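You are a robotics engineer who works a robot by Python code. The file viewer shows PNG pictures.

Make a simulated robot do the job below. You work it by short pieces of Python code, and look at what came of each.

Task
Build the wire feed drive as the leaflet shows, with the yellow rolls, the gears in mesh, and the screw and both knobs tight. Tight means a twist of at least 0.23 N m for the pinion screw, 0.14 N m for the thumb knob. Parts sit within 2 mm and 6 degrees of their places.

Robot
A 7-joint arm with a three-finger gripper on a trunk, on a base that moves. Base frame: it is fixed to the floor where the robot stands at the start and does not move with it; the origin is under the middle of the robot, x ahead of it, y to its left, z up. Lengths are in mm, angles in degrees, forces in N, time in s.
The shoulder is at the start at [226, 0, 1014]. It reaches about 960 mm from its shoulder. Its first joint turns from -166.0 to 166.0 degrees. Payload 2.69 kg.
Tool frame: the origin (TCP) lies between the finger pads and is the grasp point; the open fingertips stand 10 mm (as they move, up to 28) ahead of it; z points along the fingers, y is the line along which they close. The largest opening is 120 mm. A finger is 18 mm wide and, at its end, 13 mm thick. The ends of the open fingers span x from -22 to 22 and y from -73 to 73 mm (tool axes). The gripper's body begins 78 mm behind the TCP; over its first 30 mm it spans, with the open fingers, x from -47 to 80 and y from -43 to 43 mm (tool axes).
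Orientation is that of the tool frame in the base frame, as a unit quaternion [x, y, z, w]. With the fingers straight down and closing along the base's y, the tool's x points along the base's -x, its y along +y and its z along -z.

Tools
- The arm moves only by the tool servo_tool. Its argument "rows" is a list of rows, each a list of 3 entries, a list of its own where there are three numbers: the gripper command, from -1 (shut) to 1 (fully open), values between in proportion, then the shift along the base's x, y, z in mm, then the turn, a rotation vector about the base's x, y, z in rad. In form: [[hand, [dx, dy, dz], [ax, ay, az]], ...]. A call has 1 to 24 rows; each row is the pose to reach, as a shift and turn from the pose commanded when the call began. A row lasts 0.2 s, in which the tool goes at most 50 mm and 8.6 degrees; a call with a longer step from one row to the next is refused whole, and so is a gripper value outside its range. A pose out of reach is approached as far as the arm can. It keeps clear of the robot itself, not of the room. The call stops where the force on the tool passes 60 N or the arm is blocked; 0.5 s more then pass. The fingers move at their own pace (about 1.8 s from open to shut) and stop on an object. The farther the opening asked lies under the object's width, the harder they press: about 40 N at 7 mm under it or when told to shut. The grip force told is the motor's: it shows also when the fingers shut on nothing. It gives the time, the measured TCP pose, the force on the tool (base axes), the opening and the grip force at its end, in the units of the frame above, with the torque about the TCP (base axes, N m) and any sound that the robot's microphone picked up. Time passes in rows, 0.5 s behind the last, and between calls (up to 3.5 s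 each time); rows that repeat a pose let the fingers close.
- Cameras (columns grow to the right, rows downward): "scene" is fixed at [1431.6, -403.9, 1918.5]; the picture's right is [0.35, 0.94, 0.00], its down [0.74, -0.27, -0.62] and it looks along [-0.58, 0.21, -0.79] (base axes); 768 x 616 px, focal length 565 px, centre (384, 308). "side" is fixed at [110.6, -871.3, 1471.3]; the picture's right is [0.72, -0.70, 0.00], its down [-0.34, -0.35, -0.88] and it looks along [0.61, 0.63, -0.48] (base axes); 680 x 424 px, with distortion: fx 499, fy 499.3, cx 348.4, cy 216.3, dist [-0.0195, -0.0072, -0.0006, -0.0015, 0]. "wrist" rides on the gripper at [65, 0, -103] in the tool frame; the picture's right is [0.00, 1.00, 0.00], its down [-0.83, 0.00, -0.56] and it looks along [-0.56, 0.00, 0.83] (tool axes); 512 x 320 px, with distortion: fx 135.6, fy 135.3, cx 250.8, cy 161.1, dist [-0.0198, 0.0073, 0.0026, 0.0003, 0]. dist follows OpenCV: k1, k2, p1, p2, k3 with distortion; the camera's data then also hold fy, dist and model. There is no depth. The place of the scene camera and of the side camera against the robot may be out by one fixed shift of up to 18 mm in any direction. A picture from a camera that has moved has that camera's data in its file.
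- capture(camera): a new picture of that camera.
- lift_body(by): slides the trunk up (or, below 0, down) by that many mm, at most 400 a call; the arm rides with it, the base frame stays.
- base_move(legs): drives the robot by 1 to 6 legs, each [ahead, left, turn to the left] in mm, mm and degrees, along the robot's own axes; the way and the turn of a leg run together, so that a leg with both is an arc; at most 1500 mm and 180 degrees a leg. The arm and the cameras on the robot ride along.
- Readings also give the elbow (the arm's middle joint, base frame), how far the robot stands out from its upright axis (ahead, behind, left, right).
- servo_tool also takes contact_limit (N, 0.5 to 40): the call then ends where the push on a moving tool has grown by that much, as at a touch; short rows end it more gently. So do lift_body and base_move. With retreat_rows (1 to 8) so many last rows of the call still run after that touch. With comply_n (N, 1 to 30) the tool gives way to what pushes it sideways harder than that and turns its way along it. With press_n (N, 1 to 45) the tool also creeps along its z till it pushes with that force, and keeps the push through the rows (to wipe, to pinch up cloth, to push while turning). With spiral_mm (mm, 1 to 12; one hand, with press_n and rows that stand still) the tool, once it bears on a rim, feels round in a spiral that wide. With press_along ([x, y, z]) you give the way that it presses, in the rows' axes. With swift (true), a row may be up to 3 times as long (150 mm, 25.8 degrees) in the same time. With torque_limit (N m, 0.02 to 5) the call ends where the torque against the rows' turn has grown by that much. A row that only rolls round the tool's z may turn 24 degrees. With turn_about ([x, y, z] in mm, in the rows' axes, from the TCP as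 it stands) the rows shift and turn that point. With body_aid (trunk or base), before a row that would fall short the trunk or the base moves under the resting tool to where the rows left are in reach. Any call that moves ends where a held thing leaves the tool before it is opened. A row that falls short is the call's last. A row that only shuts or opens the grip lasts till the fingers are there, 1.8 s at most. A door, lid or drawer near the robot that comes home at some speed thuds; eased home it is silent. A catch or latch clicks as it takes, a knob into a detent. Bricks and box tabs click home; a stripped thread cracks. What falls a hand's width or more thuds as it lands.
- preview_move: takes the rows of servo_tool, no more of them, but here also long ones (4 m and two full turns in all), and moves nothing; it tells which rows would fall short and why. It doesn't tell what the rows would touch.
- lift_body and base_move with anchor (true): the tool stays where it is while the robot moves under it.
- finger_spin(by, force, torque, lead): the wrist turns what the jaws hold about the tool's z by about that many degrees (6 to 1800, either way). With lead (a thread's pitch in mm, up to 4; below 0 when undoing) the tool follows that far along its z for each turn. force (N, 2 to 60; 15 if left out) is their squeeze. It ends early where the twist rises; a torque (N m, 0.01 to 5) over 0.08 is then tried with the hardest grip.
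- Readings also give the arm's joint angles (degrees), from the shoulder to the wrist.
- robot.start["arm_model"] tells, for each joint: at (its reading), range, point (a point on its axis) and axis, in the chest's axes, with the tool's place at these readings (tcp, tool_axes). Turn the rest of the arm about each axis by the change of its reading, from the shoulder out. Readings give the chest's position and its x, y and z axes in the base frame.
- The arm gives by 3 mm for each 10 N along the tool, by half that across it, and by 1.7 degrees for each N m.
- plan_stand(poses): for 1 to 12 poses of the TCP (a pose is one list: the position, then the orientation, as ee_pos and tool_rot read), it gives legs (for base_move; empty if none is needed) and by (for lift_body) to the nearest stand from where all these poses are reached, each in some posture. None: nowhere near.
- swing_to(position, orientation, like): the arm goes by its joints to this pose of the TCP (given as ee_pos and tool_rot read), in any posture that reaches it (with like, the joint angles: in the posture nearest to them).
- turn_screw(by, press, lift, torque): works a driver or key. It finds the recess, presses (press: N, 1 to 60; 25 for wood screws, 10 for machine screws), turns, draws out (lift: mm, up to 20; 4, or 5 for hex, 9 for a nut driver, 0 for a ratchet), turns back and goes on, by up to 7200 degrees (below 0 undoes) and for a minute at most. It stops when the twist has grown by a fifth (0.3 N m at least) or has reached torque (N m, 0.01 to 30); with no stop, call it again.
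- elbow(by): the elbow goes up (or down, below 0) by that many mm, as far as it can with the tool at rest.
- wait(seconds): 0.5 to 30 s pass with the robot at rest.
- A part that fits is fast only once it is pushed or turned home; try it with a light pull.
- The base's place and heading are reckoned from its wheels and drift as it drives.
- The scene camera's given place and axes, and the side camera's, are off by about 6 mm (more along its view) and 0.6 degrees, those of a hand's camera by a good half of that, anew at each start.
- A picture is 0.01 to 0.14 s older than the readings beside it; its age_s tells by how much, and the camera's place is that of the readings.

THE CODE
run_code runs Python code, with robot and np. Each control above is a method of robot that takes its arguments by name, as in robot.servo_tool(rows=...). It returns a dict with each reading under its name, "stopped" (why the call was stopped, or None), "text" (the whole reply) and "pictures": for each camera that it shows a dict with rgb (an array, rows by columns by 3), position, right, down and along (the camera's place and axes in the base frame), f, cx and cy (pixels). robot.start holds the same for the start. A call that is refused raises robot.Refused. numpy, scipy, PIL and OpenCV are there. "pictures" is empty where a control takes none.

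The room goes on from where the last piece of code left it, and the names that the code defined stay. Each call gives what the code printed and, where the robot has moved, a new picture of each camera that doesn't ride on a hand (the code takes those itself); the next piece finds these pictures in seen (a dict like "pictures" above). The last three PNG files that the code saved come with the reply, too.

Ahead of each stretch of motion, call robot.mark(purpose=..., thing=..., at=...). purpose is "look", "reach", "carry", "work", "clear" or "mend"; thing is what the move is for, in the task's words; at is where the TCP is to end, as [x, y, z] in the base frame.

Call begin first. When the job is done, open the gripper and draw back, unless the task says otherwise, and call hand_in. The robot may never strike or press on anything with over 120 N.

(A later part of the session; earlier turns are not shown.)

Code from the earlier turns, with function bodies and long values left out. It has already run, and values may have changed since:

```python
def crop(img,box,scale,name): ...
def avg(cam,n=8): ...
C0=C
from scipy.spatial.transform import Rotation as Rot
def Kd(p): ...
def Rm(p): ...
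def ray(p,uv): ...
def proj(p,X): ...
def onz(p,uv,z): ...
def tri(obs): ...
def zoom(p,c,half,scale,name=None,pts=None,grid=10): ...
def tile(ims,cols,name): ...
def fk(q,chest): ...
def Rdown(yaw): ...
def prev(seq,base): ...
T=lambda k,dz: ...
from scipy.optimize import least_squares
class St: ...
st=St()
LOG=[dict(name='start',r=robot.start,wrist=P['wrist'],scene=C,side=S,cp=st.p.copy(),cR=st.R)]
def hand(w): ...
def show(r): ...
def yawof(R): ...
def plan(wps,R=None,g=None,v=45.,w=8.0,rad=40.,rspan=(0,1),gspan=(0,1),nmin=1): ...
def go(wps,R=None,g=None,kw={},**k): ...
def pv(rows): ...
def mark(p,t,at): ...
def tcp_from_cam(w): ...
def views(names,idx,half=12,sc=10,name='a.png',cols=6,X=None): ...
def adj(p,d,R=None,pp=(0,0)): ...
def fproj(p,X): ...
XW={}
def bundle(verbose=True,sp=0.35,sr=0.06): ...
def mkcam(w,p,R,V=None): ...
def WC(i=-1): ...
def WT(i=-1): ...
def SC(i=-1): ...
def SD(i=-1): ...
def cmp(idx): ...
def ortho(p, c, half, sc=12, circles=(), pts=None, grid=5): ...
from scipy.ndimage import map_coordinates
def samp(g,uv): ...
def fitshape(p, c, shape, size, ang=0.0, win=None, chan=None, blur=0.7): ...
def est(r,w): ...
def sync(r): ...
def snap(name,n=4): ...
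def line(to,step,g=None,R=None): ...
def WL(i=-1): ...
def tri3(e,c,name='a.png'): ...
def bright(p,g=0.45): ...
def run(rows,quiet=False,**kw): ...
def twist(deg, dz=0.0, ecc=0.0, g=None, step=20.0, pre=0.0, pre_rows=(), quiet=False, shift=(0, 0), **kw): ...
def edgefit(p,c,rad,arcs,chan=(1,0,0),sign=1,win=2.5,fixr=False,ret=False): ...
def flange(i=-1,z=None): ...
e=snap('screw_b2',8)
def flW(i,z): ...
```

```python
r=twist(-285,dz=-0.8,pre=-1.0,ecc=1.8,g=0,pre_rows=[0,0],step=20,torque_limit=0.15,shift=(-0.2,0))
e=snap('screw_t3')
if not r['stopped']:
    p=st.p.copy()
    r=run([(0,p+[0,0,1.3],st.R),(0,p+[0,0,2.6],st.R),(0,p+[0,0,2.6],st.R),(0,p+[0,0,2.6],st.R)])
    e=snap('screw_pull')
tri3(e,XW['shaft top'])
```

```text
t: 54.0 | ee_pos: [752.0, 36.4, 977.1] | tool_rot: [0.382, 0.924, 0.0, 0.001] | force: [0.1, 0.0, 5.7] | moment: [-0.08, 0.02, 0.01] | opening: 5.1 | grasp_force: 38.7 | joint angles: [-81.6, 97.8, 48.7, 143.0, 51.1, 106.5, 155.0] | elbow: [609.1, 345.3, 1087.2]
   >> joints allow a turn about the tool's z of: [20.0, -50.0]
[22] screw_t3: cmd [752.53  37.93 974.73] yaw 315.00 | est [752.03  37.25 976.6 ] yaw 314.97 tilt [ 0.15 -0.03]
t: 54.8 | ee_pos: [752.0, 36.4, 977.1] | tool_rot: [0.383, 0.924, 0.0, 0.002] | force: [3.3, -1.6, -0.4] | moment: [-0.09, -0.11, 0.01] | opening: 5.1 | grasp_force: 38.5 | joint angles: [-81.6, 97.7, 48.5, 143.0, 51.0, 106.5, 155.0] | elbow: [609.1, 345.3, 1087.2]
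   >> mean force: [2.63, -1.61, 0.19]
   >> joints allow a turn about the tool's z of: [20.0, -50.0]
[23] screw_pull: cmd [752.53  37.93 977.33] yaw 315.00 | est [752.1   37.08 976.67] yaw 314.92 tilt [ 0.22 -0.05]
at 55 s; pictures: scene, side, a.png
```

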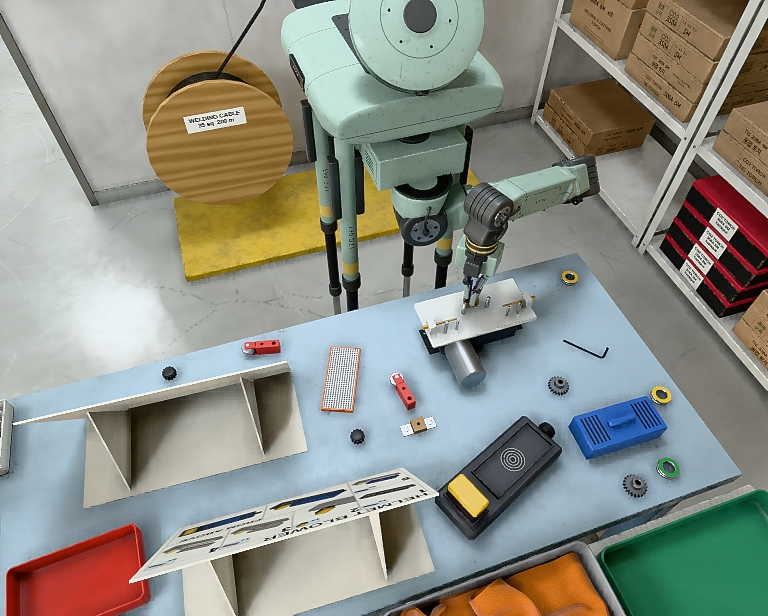

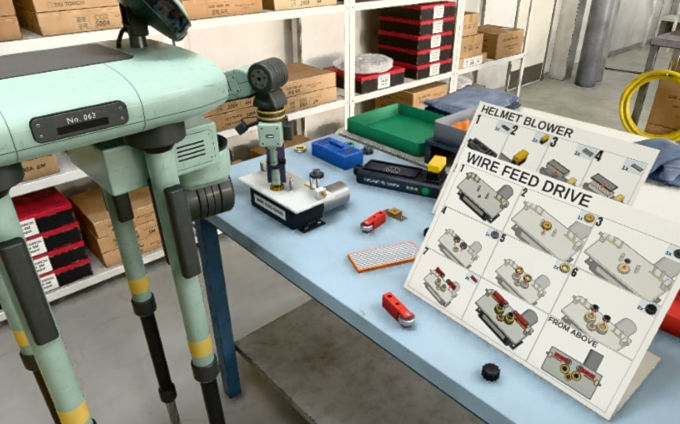

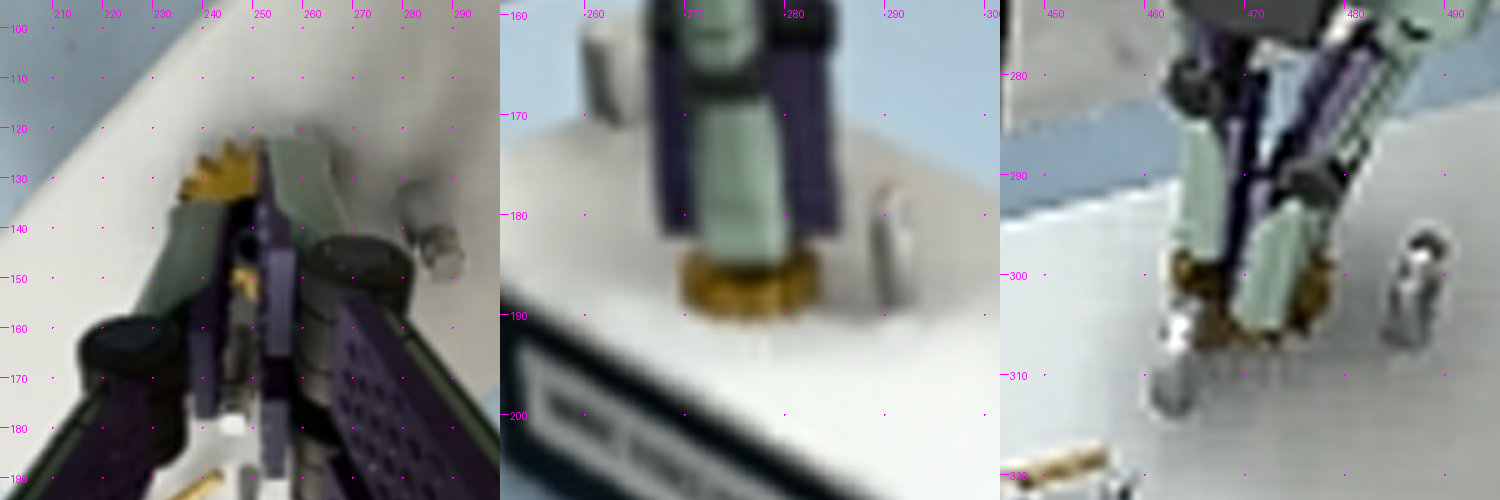

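```python
p=st.p.copy()+[-0.3,0.1,2.0]
r=run([(0,p,st.R)]*3)
e=snap('screw_pull2');cmp([17,18,20,22,23,24])
tile([zoom(bright(LOG[i]['wrist'],.6),(249,135),20,10,grid=5) for i in (18,20,22,24)]+[zoom(LOG[i]['side'],(277,182),10,20,grid=5) for i in (18,20,22,24)],4,'a.png')
```

```text
t: 55.5 | ee_pos: [752.0, 36.4, 977.2] | tool_rot: [0.383, 0.924, 0.0, 0.002] | force: [3.4, -2.1, -5.3] | moment: [-0.07, -0.04, 0.02] | opening: 5.1 | grasp_force: 38.9 | joint angles: [-81.6, 97.7, 48.4, 143.1, 51.0, 106.6, 155.0] | elbow: [610.2, 345.6, 1090.1]
   >> mean force: [3.11, -2.18, -5.12]
   >> joints allow a turn about the tool's z of: [20.0, -50.0]
[24] screw_pull2: cmd [752.23  38.03 979.33] yaw 315.00 | est [751.99  37.23 976.66] yaw 314.91 tilt [ 0.24 -0.07]
17 cmd [755.27  39.42 977.88] ee [ 0.93 -1.62  0.02] cam [-1.34 -0.06 -0.17] fk [-0.94 -0.82 -1.94] chest [433.5, 1.0, 1014.8] 21.0 [304.9, -0.2, 0.0] yaw 90.0 90.0 90.27
18 cmd [752.13  36.93 976.52] ee [-0.33  0.47  1.27] cam [-1.28  1.36  0.09] fk [-0.74 -0.23 -0.85] chest [433.5, 1.2, 1014.8] 21.0 [304.9, -0.2, 0.0] yaw 315.0 314.82 315.22
20 cmd [752.23  37.43 976.02] ee [-0.23 -0.63  1.88] cam [-0.41 -0.6   0.36] fk [-0.67 -0.09 -0.4 ] chest [432.9, -0.4, 1013.9] 21.0 [304.9, -0.2, 0.0] yaw 315.0 315.18 315.48
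22 cmd [752.53  37.93 974.73] ee [-0.53 -1.53  2.38] cam [-0.7  -0.92  2.35] fk [-0.92 -0.37 -0.99] chest [432.8, -0.7, 1014.6] 21.0 [304.9, -0.2, 0.0] yaw 315.0 315.08 315.13
23 cmd [752.53  37.93 977.33] ee [-0.53 -1.53 -0.23] cam [-0.74 -0.99 -0.23] fk [-1.17 -0.73 -3.2 ] chest [433.3, -0.8, 1014.4] 21.0 [305.0, -0.2, 0.0] yaw 315.0 314.97 315.13
24 cmd [752.23  38.03 979.33] ee [-0.23 -1.63 -2.12] cam [-0.49 -1.   -2.16] fk [-1.35 -0.56 -5.3 ] chest [433.5, -0.7, 1014.3] 21.0 [304.9, -0.2, 0.0] yaw 315.0 314.97 315.11
at 56 s; pictures: scene, side, a.png
```

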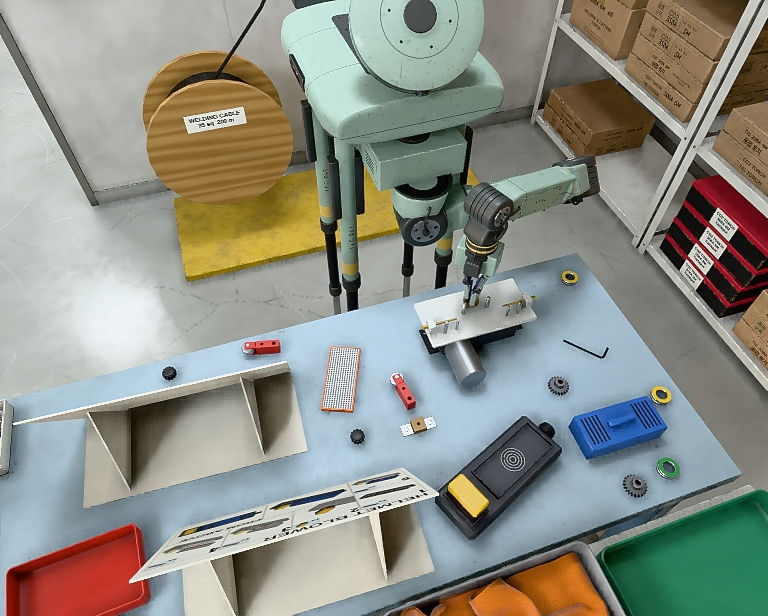

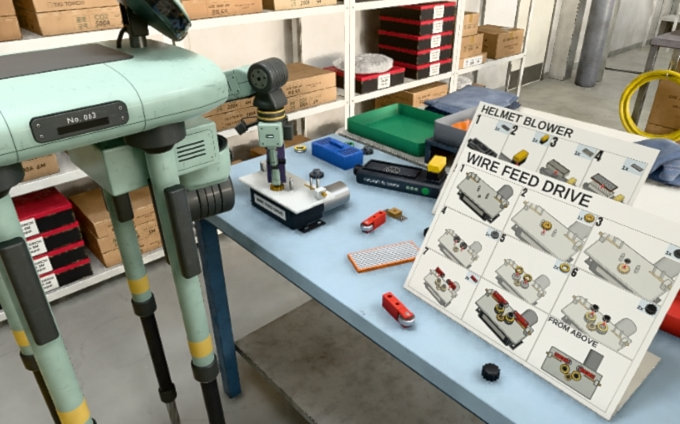

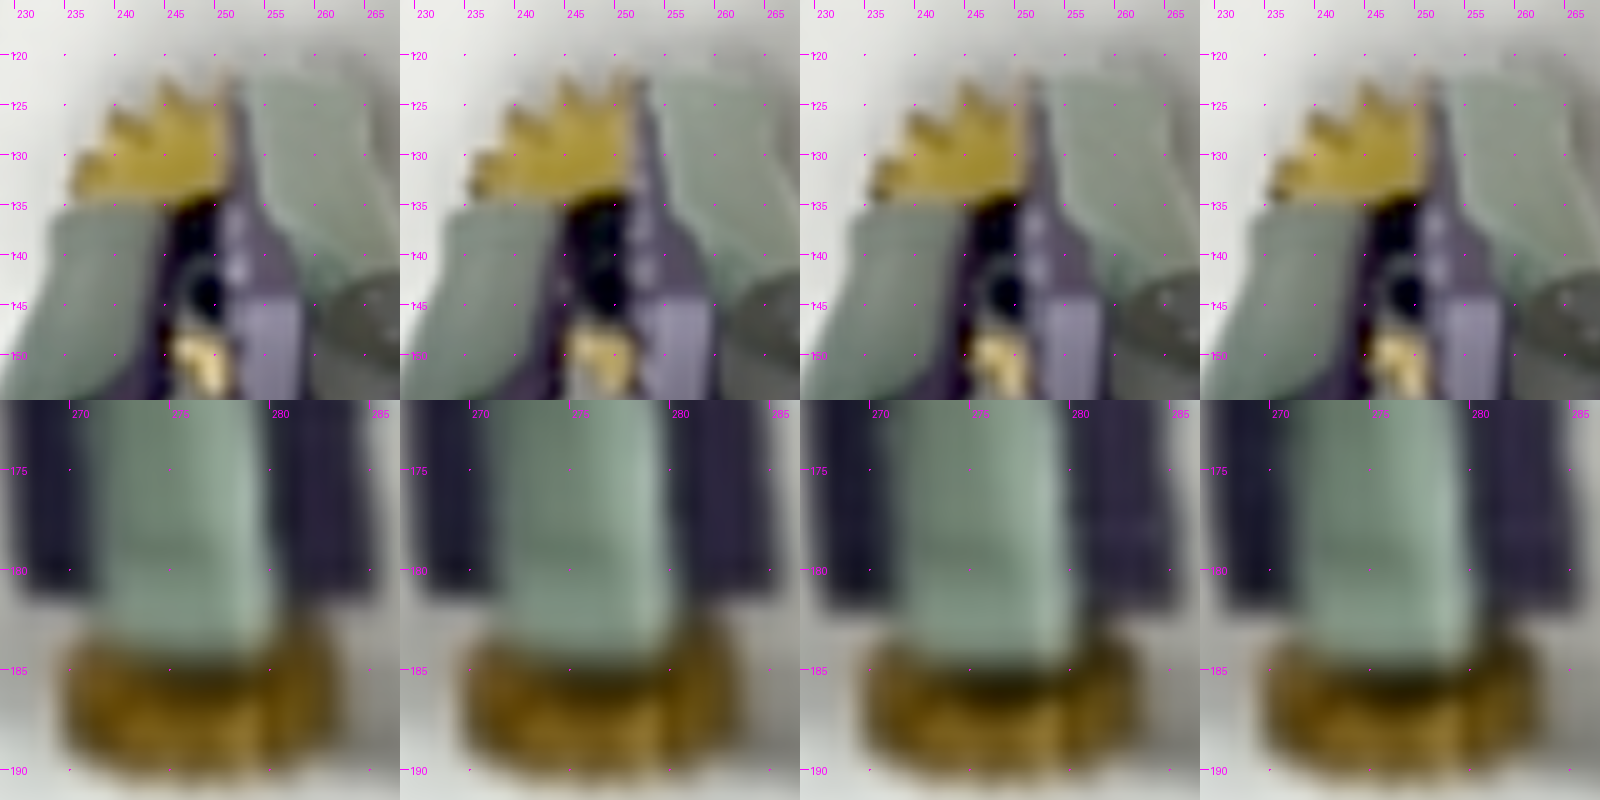

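```python
zc=976.2
for k in range(4):
    r=twist(285,pre=zc-st.p[2],ecc=1.8,g=15,pre_rows=[15],step=23,quiet=True,shift=(0.3,-0.2) if k==0 else (0,0))
    e=snap('screw_b');print(flW(len(LOG)-1,947))
    r=twist(-285,dz=-0.8,pre=-0.3,ecc=1.8,g=0,pre_rows=[0],step=15,torque_limit=0.14)
    e=snap('screw_t')
    if r['stopped'] or abs(r['moment'][2])>0.1: break
    zc-=0.75
tri3(e,XW['shaft top'])
```

```text
[25] screw_b: cmd [752.24  40.   976.2 ] yaw 240.00 | est [751.44  40.06 976.81] yaw 240.25 tilt [ 0.24 -0.07]
[752.82  39.01   8.9    0.09]
t: 64.9 | ee_pos: [751.2, 37.1, 975.2] | tool_rot: [0.384, 0.923, -0.001, 0.001] | force: [0.3, -0.1, 3.0] | moment: [-0.02, 0.0, 0.01] | opening: 5.2 | grasp_force: 38.7 | joint angles: [-81.2, 97.3, 48.9, 143.0, 51.3, 106.8, 154.8] | elbow: [613.6, 347.0, 1085.5]
   >> joints allow a turn about the tool's z of: [20.0, -60.0]
[26] screw_t: cmd [752.53  37.83 975.1 ] yaw 315.00 | est [751.99  37.48 975.97] yaw 314.87 tilt [-0.02 -0.12]
[27] screw_b: cmd [752.24  40.   975.45] yaw 240.00 | est [751.12  40.97 976.32] yaw 240.50 tilt [0.07 0.  ]
[752.78  38.82   8.89   0.12]
t: 73.5 | ee_pos: [751.9, 37.6, 974.5] | tool_rot: [0.386, 0.923, 0.003, 0.001] | force: [2.0, -1.2, 0.4] | moment: [0.0, -0.06, -0.01] | opening: 4.9 | grasp_force: 38.5 | joint angles: [-82.1, 98.5, 49.0, 143.3, 51.1, 105.7, 155.8] | elbow: [608.8, 343.5, 1091.3]
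   >> joints allow a turn about the tool's z of: [20.0, -50.0]
[28] screw_t: cmd [752.53  37.83 974.35] yaw 315.00 | est [752.31  37.98 975.7 ] yaw 314.66 tilt [0.21 0.21]
[29] screw_b: cmd [752.24  40.   974.7 ] yaw 240.00 | est [751.53  39.92 975.11] yaw 240.10 tilt [ 0.23 -0.02]
[753.71  39.59   8.82   0.08]
   turned 269.3
t: 82.2 | ee_pos: [752.8, 36.9, 974.7] | tool_rot: [0.253, 0.967, 0.002, 0.001] | force: [0.0, -1.2, 0.6] | moment: [0.01, -0.05, -0.1] | opening: 5.3 | grasp_force: 38.1 | joint angles: [-84.5, 101.2, 49.9, 143.4, 50.7, 102.8, 142.1] | elbow: [592.3, 344.5, 1110.9]
   >> joints allow a turn about the tool's z of: [40.0, -40.0]
   >> stopped in row 20: the torque grew by the amount asked; the commanded pose is now the measured one
   STOPPED stopped in row 20: the torque grew by the amount asked; the commanded pose is now the measured one
[30] screw_t: cmd [752.92  37.53 973.64] yaw 330.67 | est [752.58  37.46 975.06] yaw 330.67 tilt [0.2  0.07]
at 82 s; pictures: scene, side, a.png
```

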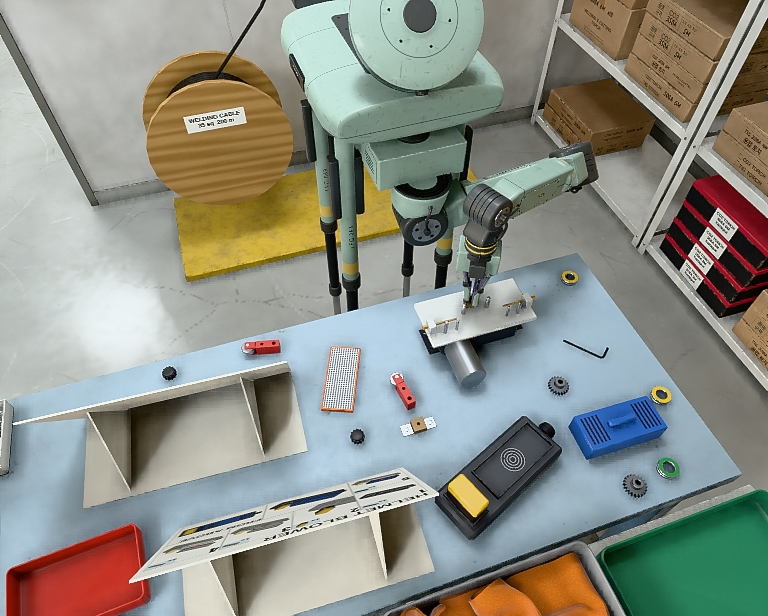

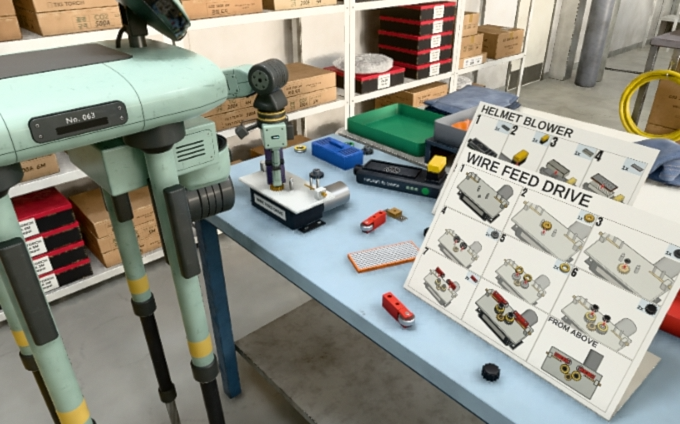

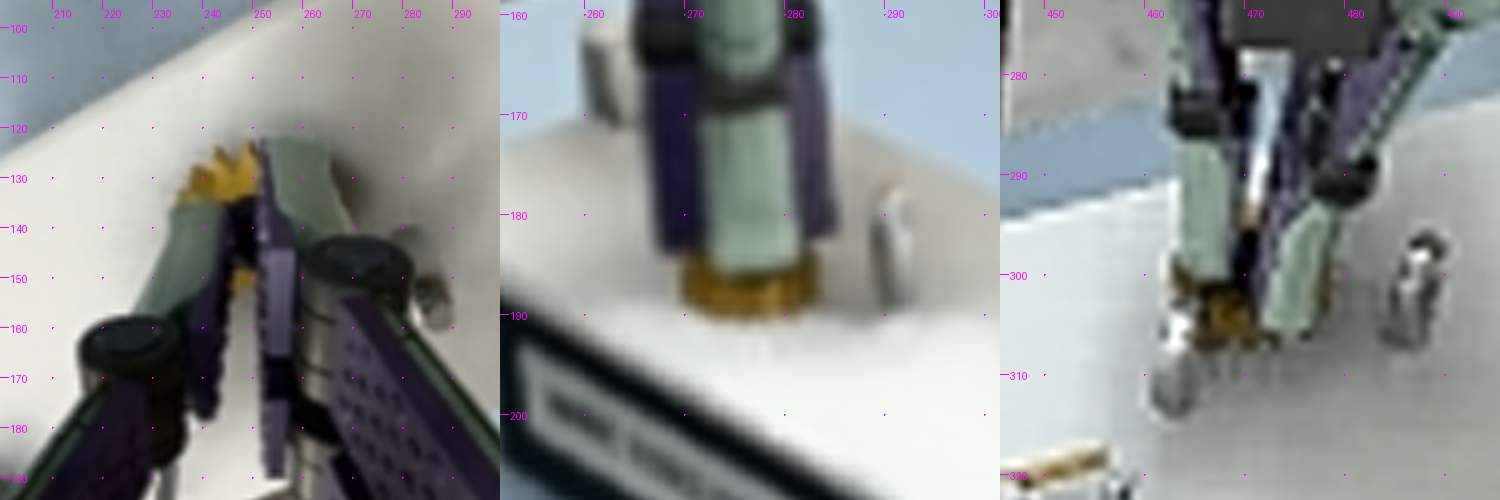

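```python
sync(st.r)
for k in range(5):
    r=twist(-5,ecc=1.8,g=0,step=1.7,torque_limit=0.5,quiet=True)
    print(k,r['moment'],r['force'],r['opening'],r['grasp_force'],round(yawof(Rot.from_quat(r['tool_rot'])),1),r['joint angles'][6],r['stopped'],[l for l in r['text'].split('\n') if 'sound' in l or 'heard' in l])
    if r['stopped'] or r['moment'][2]>0.3: break
e=snap('screw_tight')
tri3(e,XW['shaft top'])
```

```text
0 [0.0, 0.02, 0.21] [-0.9, 0.2, 3.4] 5.3 38.6 326.3 145.4 None []
1 [-0.02, 0.06, 0.23] [-2.6, -4.3, -0.2] 5.3 38.7 321.5 149.8 None []
2 [-0.04, 0.03, 0.28] [-1.2, -3.3, 0.0] 5.3 38.5 316.6 153.6 None []
3 [0.01, -0.01, 0.3] [0.4, -1.7, 0.4] 5.4 38.9 311.6 157.4 None []
4 [-0.02, -0.01, 0.0] [-0.8, -1.3, 2.4] 4.0 38.3 306.2 161.6 None []
[31] screw_tight: cmd [752.    37.98 975.06] yaw 305.67 | est [752.3   37.33 974.81] yaw 306.16 tilt [ 0.23 -0.1 ]
at 86 s; pictures: scene, side, a.png
```

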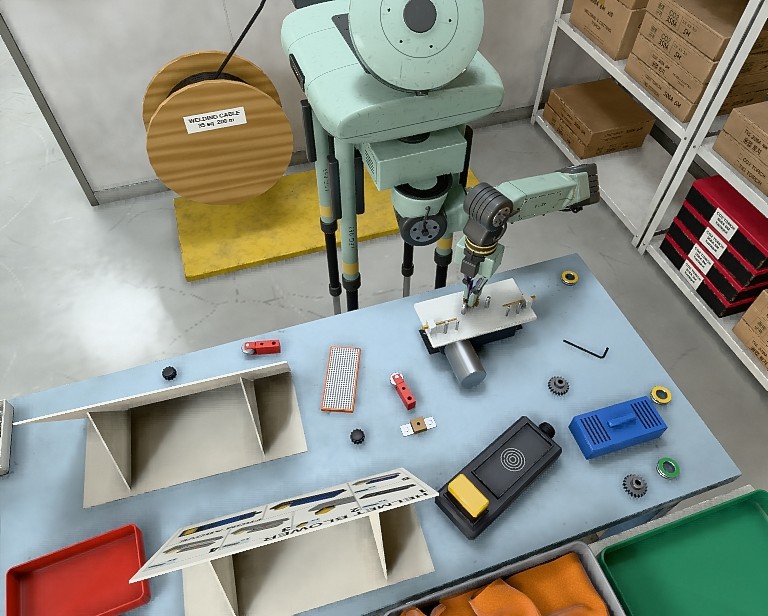

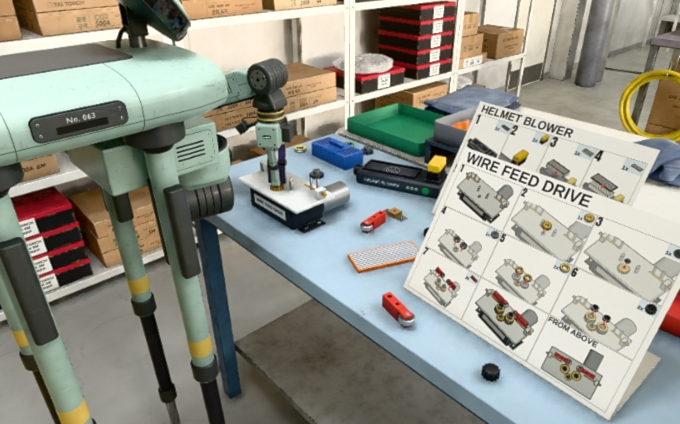

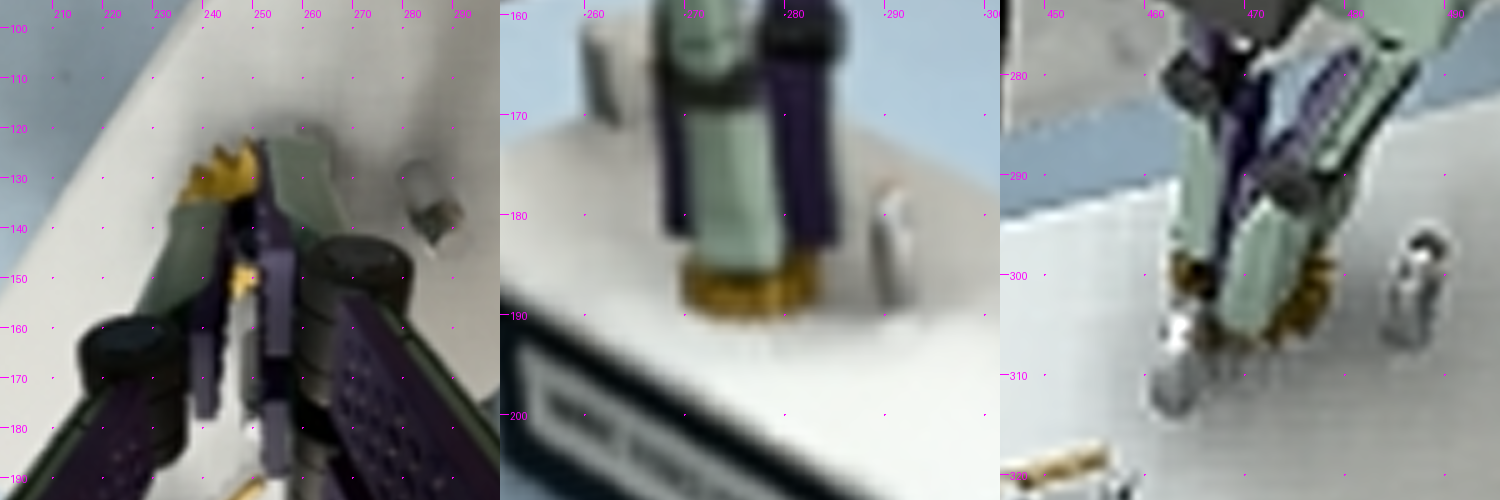

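```python
print(st.r['text'])
def extra(r):
    known=['t','ee_pos','tool_rot','force','moment','opening','grasp_force','joint angles','elbow','trunk travel left (down, up)','robot x, y, heading','stands out','chest position','chest axes',"joints allow a turn about the tool's z of"]
    return [l for l in r['text'].split('\n') if not any(l.startswith(k+':') for k in known)]
r=twist(160,pre=-1.2,ecc=1.8,g=15,pre_rows=[15],step=23,quiet=True,shift=(0.3,-0.3))
e=snap('screw_b');print(flW(len(LOG)-1,946.3),flange(),r['force'],r['moment'])
for k in range(5):
    r=twist(-3,ecc=1.8,g=0,step=1.5,torque_limit=0.6,quiet=True,pre_rows=[0] if k==0 else [])
    print(k,r['moment'],r['force'],r['opening'],r['grasp_force'],round(yawof(Rot.from_quat(r['tool_rot'])),1),r['stopped'],extra(r))
    if r['stopped'] or r['moment'][2]>0.33: break
e=snap('screw_tight2')
tile([zoom(bright(LOG[i]['wrist'],.6),(249,140),22,12,grid=5) for i in (-2,-1)]+[zoom(LOG[i]['side'],(277,182),12,22,grid=5) for i in (-2,-1)],2,'a.png')
```

```text
t: 86.3
ee_pos: [752.3, 36.9, 974.0]
tool_rot: [0.453, 0.892, 0.0, 0.002]
force: [-0.8, -1.3, 2.4]
moment: [-0.02, -0.01, 0.0]
opening: 4.0
grasp_force: 38.3
joint angles: [-79.4, 95.1, 48.0, 143.3, 51.7, 108.9, 161.6]
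elbow: [624.7, 346.3, 1070.3]
joints allow a turn about the tool's z of: [10.0, -70.0]
trunk travel left (down, up): [-593.0, 20.0]
robot x, y, heading: [304.9, -0.2, 0.0]
stands out: [493.0, 306.0, 411.0, 306.0]
chest position: [434.0, -0.9, 1015.9]
chest axes: [[1.0, 0.0041, 0.0002], [-0.0041, 1.0, 0.0001], [-0.0002, -0.0001, 1.0]]
[32] screw_b: cmd [755.49  39.22 973.86] yaw 105.67 | est [754.93  39.6  974.1 ] yaw 106.40 tilt [-0.26  0.15]
[753.08  39.29   8.72   0.16] [-1.76  0.45  8.76  0.17] [-1.6, 1.1, 3.5] [0.0, 0.01, 0.0]
0 [0.11, -0.06, 0.06] [3.0, 3.8, 0.8] 4.2 38.5 103.4 None []
1 [0.22, -0.08, 0.18] [3.3, 2.2, -2.6] 3.9 38.1 100.7 None []
2 [0.24, -0.16, 0.27] [3.1, 1.1, 0.0] 3.9 38.1 97.9 None []
3 [0.18, -0.08, 0.35] [0.6, 0.2, -0.3] 3.9 37.8 94.9 None []
[33] screw_tight2: cmd [755.56  38.85 973.86] yaw 93.67 | est [756.11  38.94 973.61] yaw 94.96 tilt [-0.18  0.35]
at 92 s; pictures: scene, side, a.png
```

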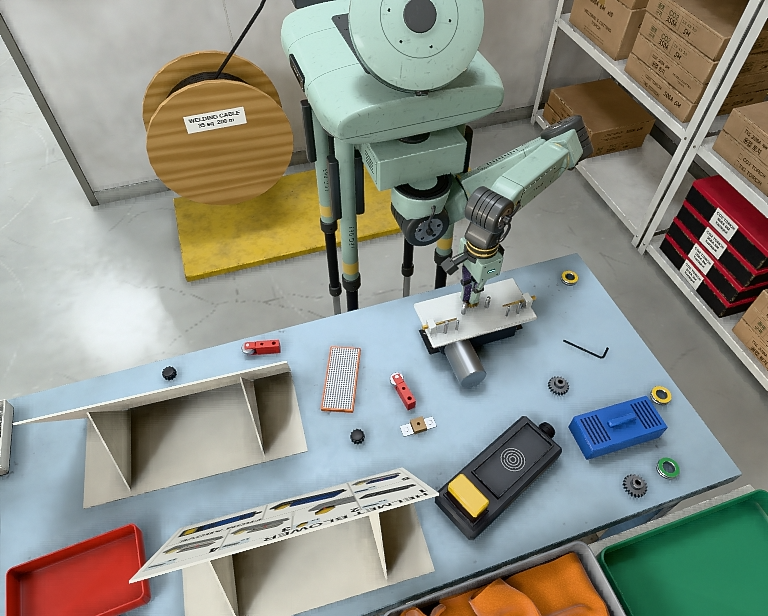

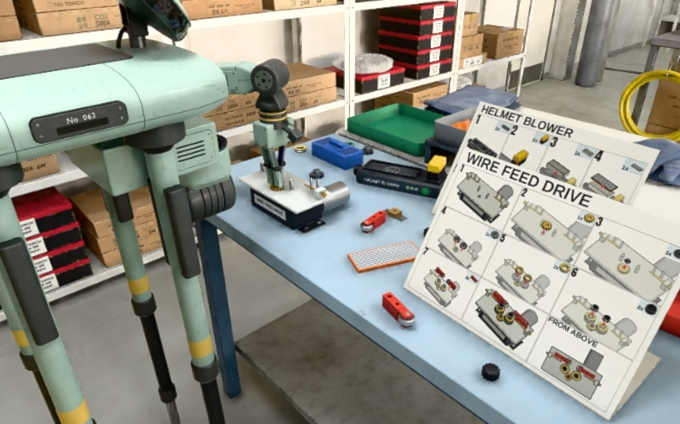

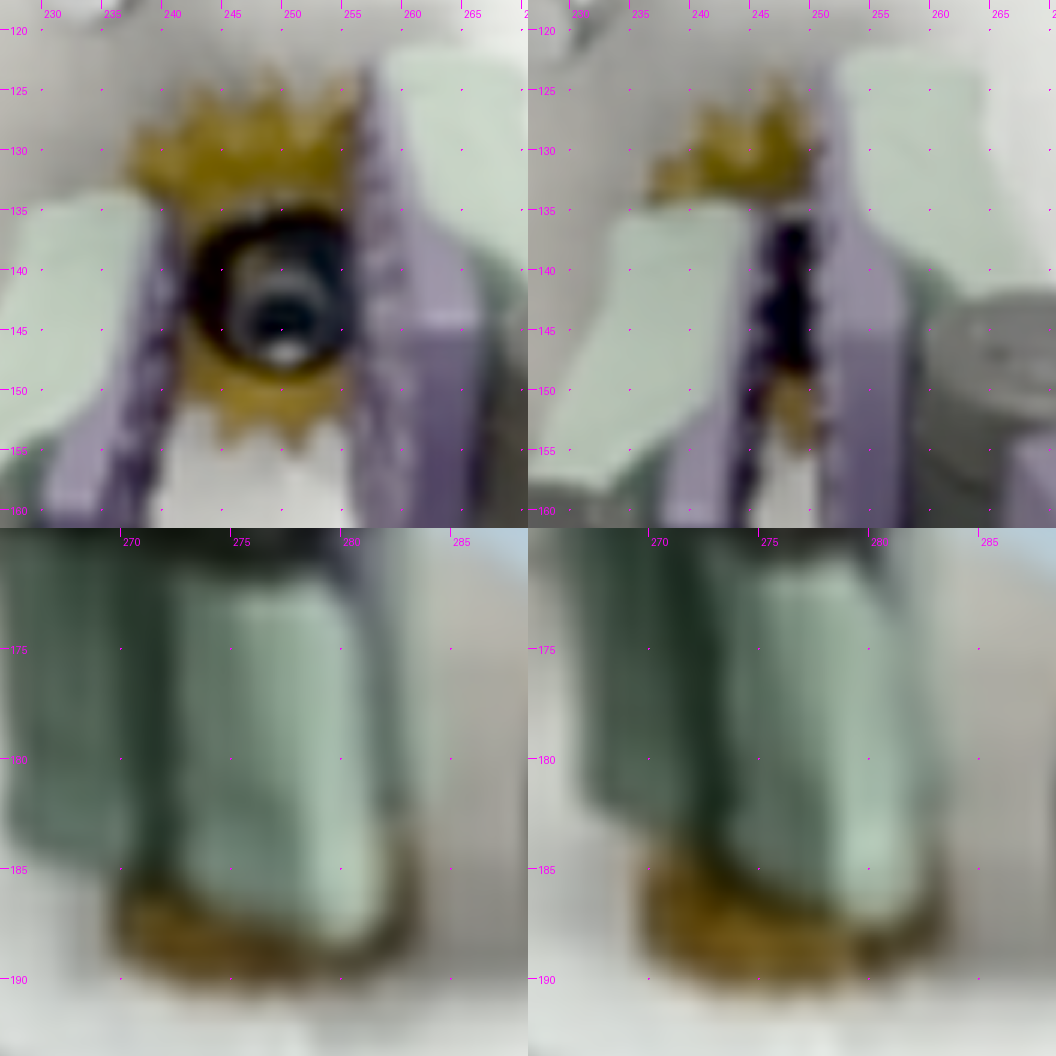

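```python
mark('clear','screw',st.p+[0,0,40])
run([(18,st.p+[0,0,0.8],st.R)],quiet=True)
go([st.p+[0,0,38]],R=90,g=36,gspan=(0.6,1))
e=snap('after_screw',8);iA=len(LOG)-1
gx,gy,gz=XW['gear1 top'];print(XW['gear1 top'],XW['gear2 top'])
mark('reach','gear',[gx,gy,901])
go([(gx-40,gy-10,1012),(gx,gy,950),(gx,gy,920)],R=90,g=36,v=40)
e=snap('gear1_near',8)
tile([zoom(LOG[iA]['wrist'],(245,140),45,8),zoom(bright(e['wrist'],.7),(249,138),30,12),ortho(WC(iA),XW['shaft top'],30,12,circles=[18]),ortho(bright(WC(),.7),[gx,gy,870],30,12,circles=[22])],2,'a.png')
```

```text
(synced)
t: 93.8 | ee_pos: [759.6, 39.0, 972.7] | tool_rot: [0.723, -0.691, 0.004, -0.012] | force: [3.8, 1.9, -6.7] | moment: [0.01, -0.25, 0.07] | opening: 19.5 | grasp_force: 0.1 | joint angles: [-89.6, 107.8, 51.8, 143.1, 50.4, 96.1, 25.7] | elbow: [562.4, 335.7, 1145.7]
   >> joints allow a turn about the tool's z of: [160.0, -10.0]
   >> stops so far: 1, the hardest at 75 N
   >> stopped in row 1: the force on the tool passed its limit at 75 N (the readings are from after the stop); the commanded pose is now the measured one
   STOPPED stopped in row 1: the force on the tool passed its limit at 75 N (the readings are from after the stop); the commanded pose is now the measured one
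[34] after_screw: cmd [760.    39.64 973.22] yaw 92.64 | est [760.    39.64 973.22] yaw 92.64 tilt [1.29 0.63]
[976.02 148.83 880.65] [1215.24  173.61  881.  ]
   (synced)
t: 95.0 | ee_pos: [778.4, 39.8, 973.4] | tool_rot: [0.731, -0.682, 0.003, 0.019] | force: [-3.1, -4.8, 7.0] | moment: [0.17, 0.4, 0.2] | opening: 47.3 | grasp_force: 1.9 | joint angles: [-87.6, 107.2, 56.2, 138.6, 51.1, 96.5, 27.2] | elbow: [576.1, 336.7, 1141.4]
   >> joints allow a turn about the tool's z of: [150.0, -20.0]
   >> stops so far: 2, the hardest at 75 N
   >> stopped in row 4: the force on the tool passed its limit at 70 N (the readings are from after the stop); the commanded pose is now the measured one
   STOPPED stopped in row 4: the force on the tool passed its limit at 70 N (the readings are from after the stop); the commanded pose is now the measured one
[35] gear1_near: cmd [778.13  41.5  974.07] yaw 93.93 | est [778.13  41.5  974.07] yaw 93.93 tilt [-1.24 -1.85]
at 95 s; hardest force stop 75 N; pictures: scene, side, a.png
```

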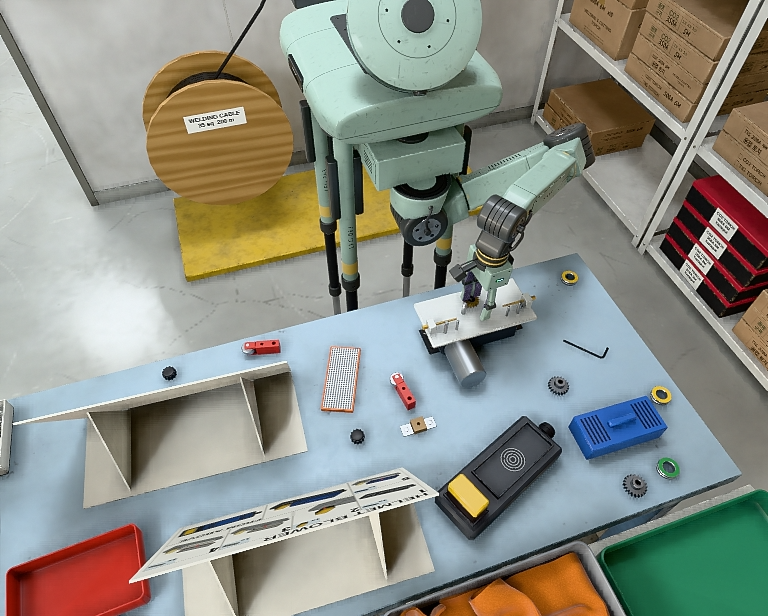

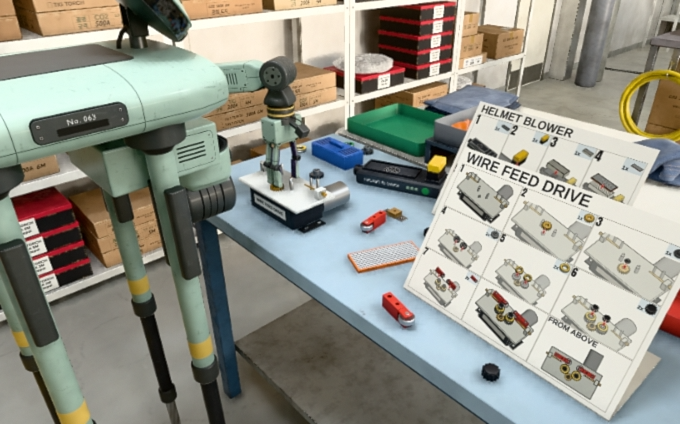

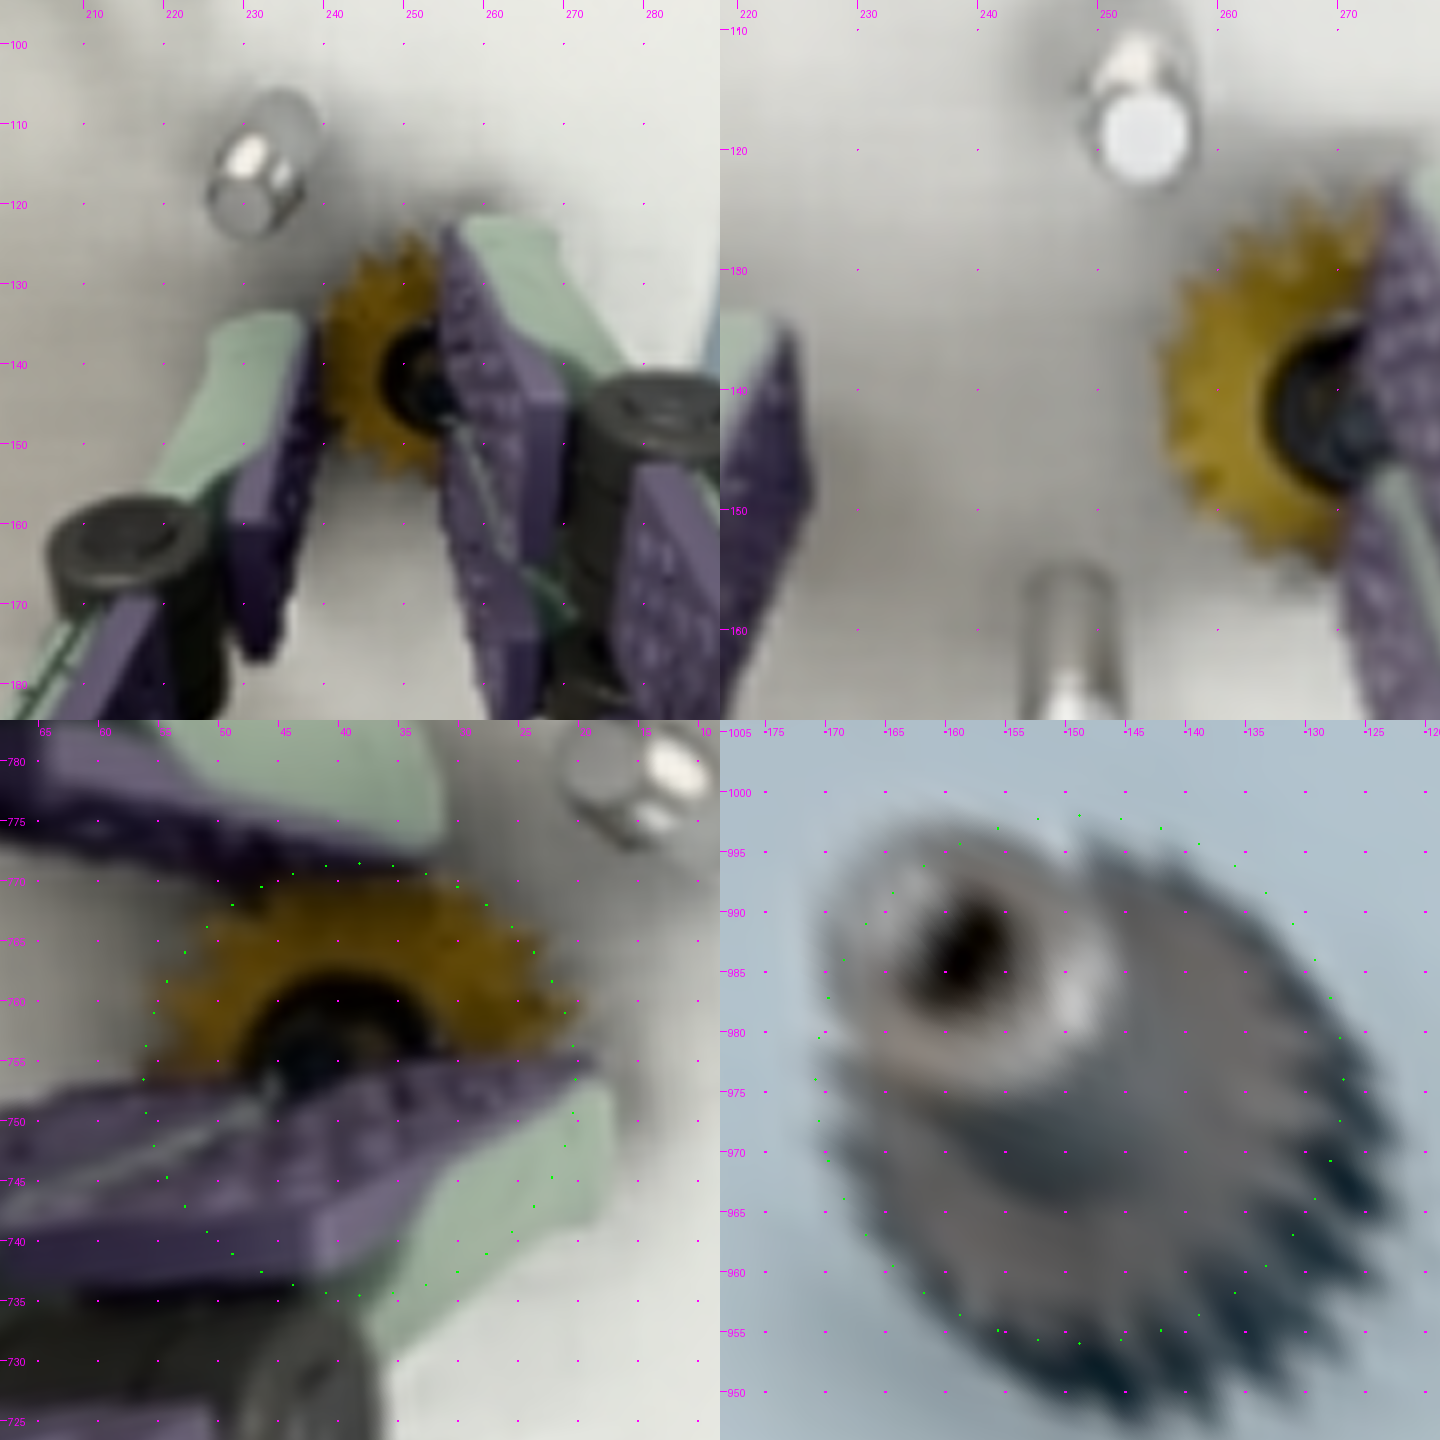

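```python
class Halt(Exception): pass
_run=run
def run(rows,quiet=False,**kw):
    r=_run(rows,quiet=quiet,**kw)
    if r['stopped'] and not ('as was asked' in r['stopped'] or 'amount asked' in r['stopped'] or 'spiral_mm' in kw):
        if quiet: show(r)
        raise Halt(r['stopped'])
    return r
e=LOG[-1]
print('head in tool frame',e['R'].inv().apply(np.array([753.4,38.2,949])-e['p']), 'before',LOG[-2]['R'].inv().apply(np.array([753.4,38.2,949])-LOG[-2]['p']))
tile([zoom(bright(e['wrist'],.6),(270,145),22,12,grid=5),zoom(e['side'],(279,178),19,14,grid=5),zoom(e['scene'],(474,300),22,12,grid=5)],3,'a.png')
tile([zoom(C0,(476,325),(70,60),5),zoom(e['scene'],(476,325),(70,60),5)],2,'b.png')
```

```text
head in tool frame [ 0.81 24.29 25.69] before [ 1.37  7.21 24.05]
at 95 s; pictures: a.png, b.png
```

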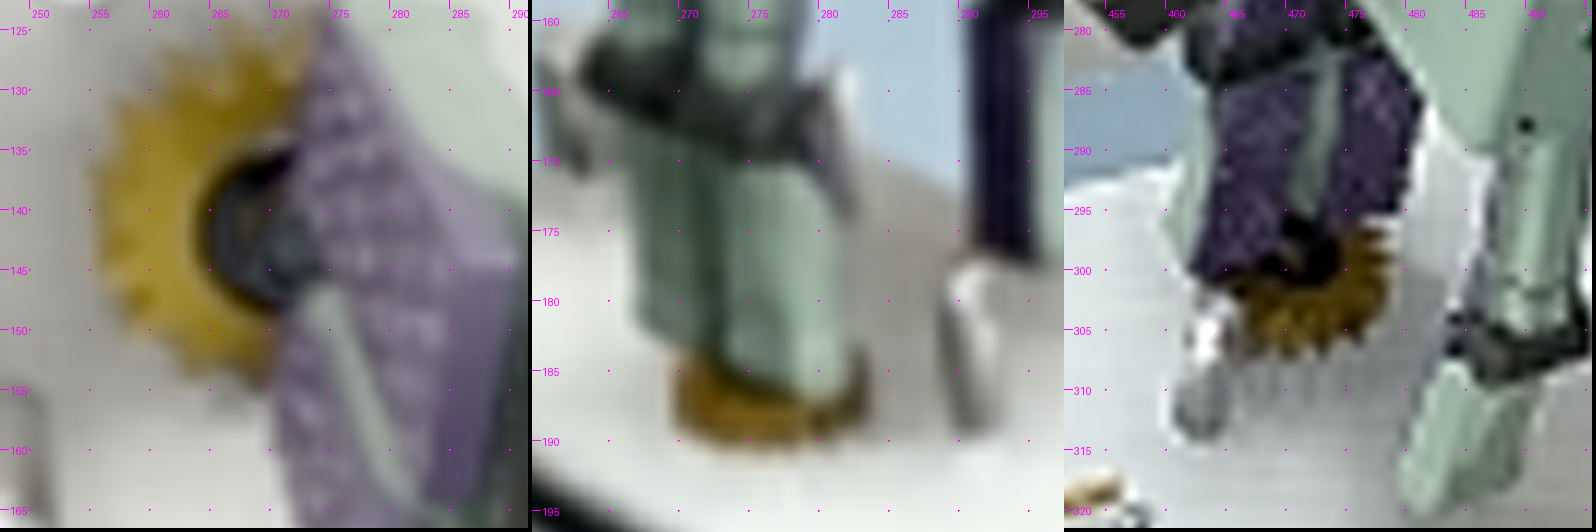

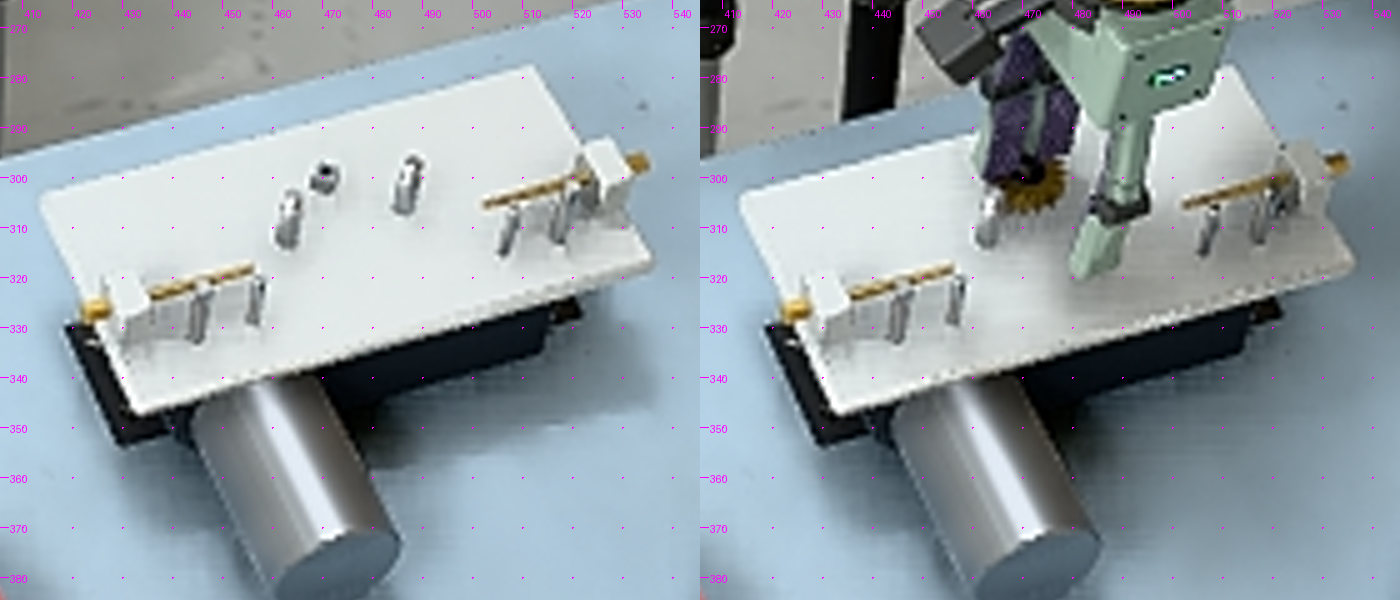

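```python
H=np.array([753.4,38.2,949.5]);a=H-st.p
mark('mend','screw',st.p+[-4,0,8])
ty=st.R.apply([0,1,0]);R0=st.R
Rlev=Rdown(yawof(st.R))*st.R.inv()
rows=[]
for s,ang in [(0.5,0),(1,1.5),(1,3),(1,3),(1,0),(1,-3),(1,-3),(1,0)]:
    d=s*(ty*3.2+np.array([0,0,7.]))
    Rr=Rot.from_rotvec(ty*np.radians(ang))*Rlev
    rows.append([hand(47.3),[float(x) for x in d],[float(x) for x in Rr.as_rotvec()]])
r=robot.servo_tool(rows=rows,turn_about=[float(x) for x in a]);show(r);st.r=r;st.g=47.3
if r['stopped']: sync(r)
else: st.p=st.p+a+d-Rr.apply(a);st.R=Rr*R0
e=snap('free1');print('head in tool frame',e['R'].inv().apply(np.array([753.4,38.2,949])-e['p']))
tile([zoom(bright(e['wrist'],.6),(270,145),22,12,grid=5),zoom(e['side'],(279,178),19,14,grid=5),zoom(e['scene'],(474,300),22,12,grid=5)],3,'a.png')
```

```text
t: 97.1 | ee_pos: [775.5, 39.0, 975.3] | tool_rot: [0.727, -0.687, 0.002, -0.009] | force: [2.2, -8.0, -16.1] | moment: [-0.01, -0.5, 0.28] | opening: 45.8 | grasp_force: 0.1 | joint angles: [-87.8, 108.3, 54.1, 140.2, 51.9, 96.7, 26.2] | elbow: [573.9, 331.4, 1148.5]
   >> joints allow a turn about the tool's z of: [150.0, -10.0]
   >> stops so far: 2, the hardest at 75 N
[36] free1: cmd [774.4   40.47 981.77] yaw 93.93 | est [776.07  39.8  975.8 ] yaw 93.19 tilt [0.87 0.6 ]
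head in tool frame [ 0.59 23.14 26.44]
at 97 s; pictures: scene, side, a.png
```

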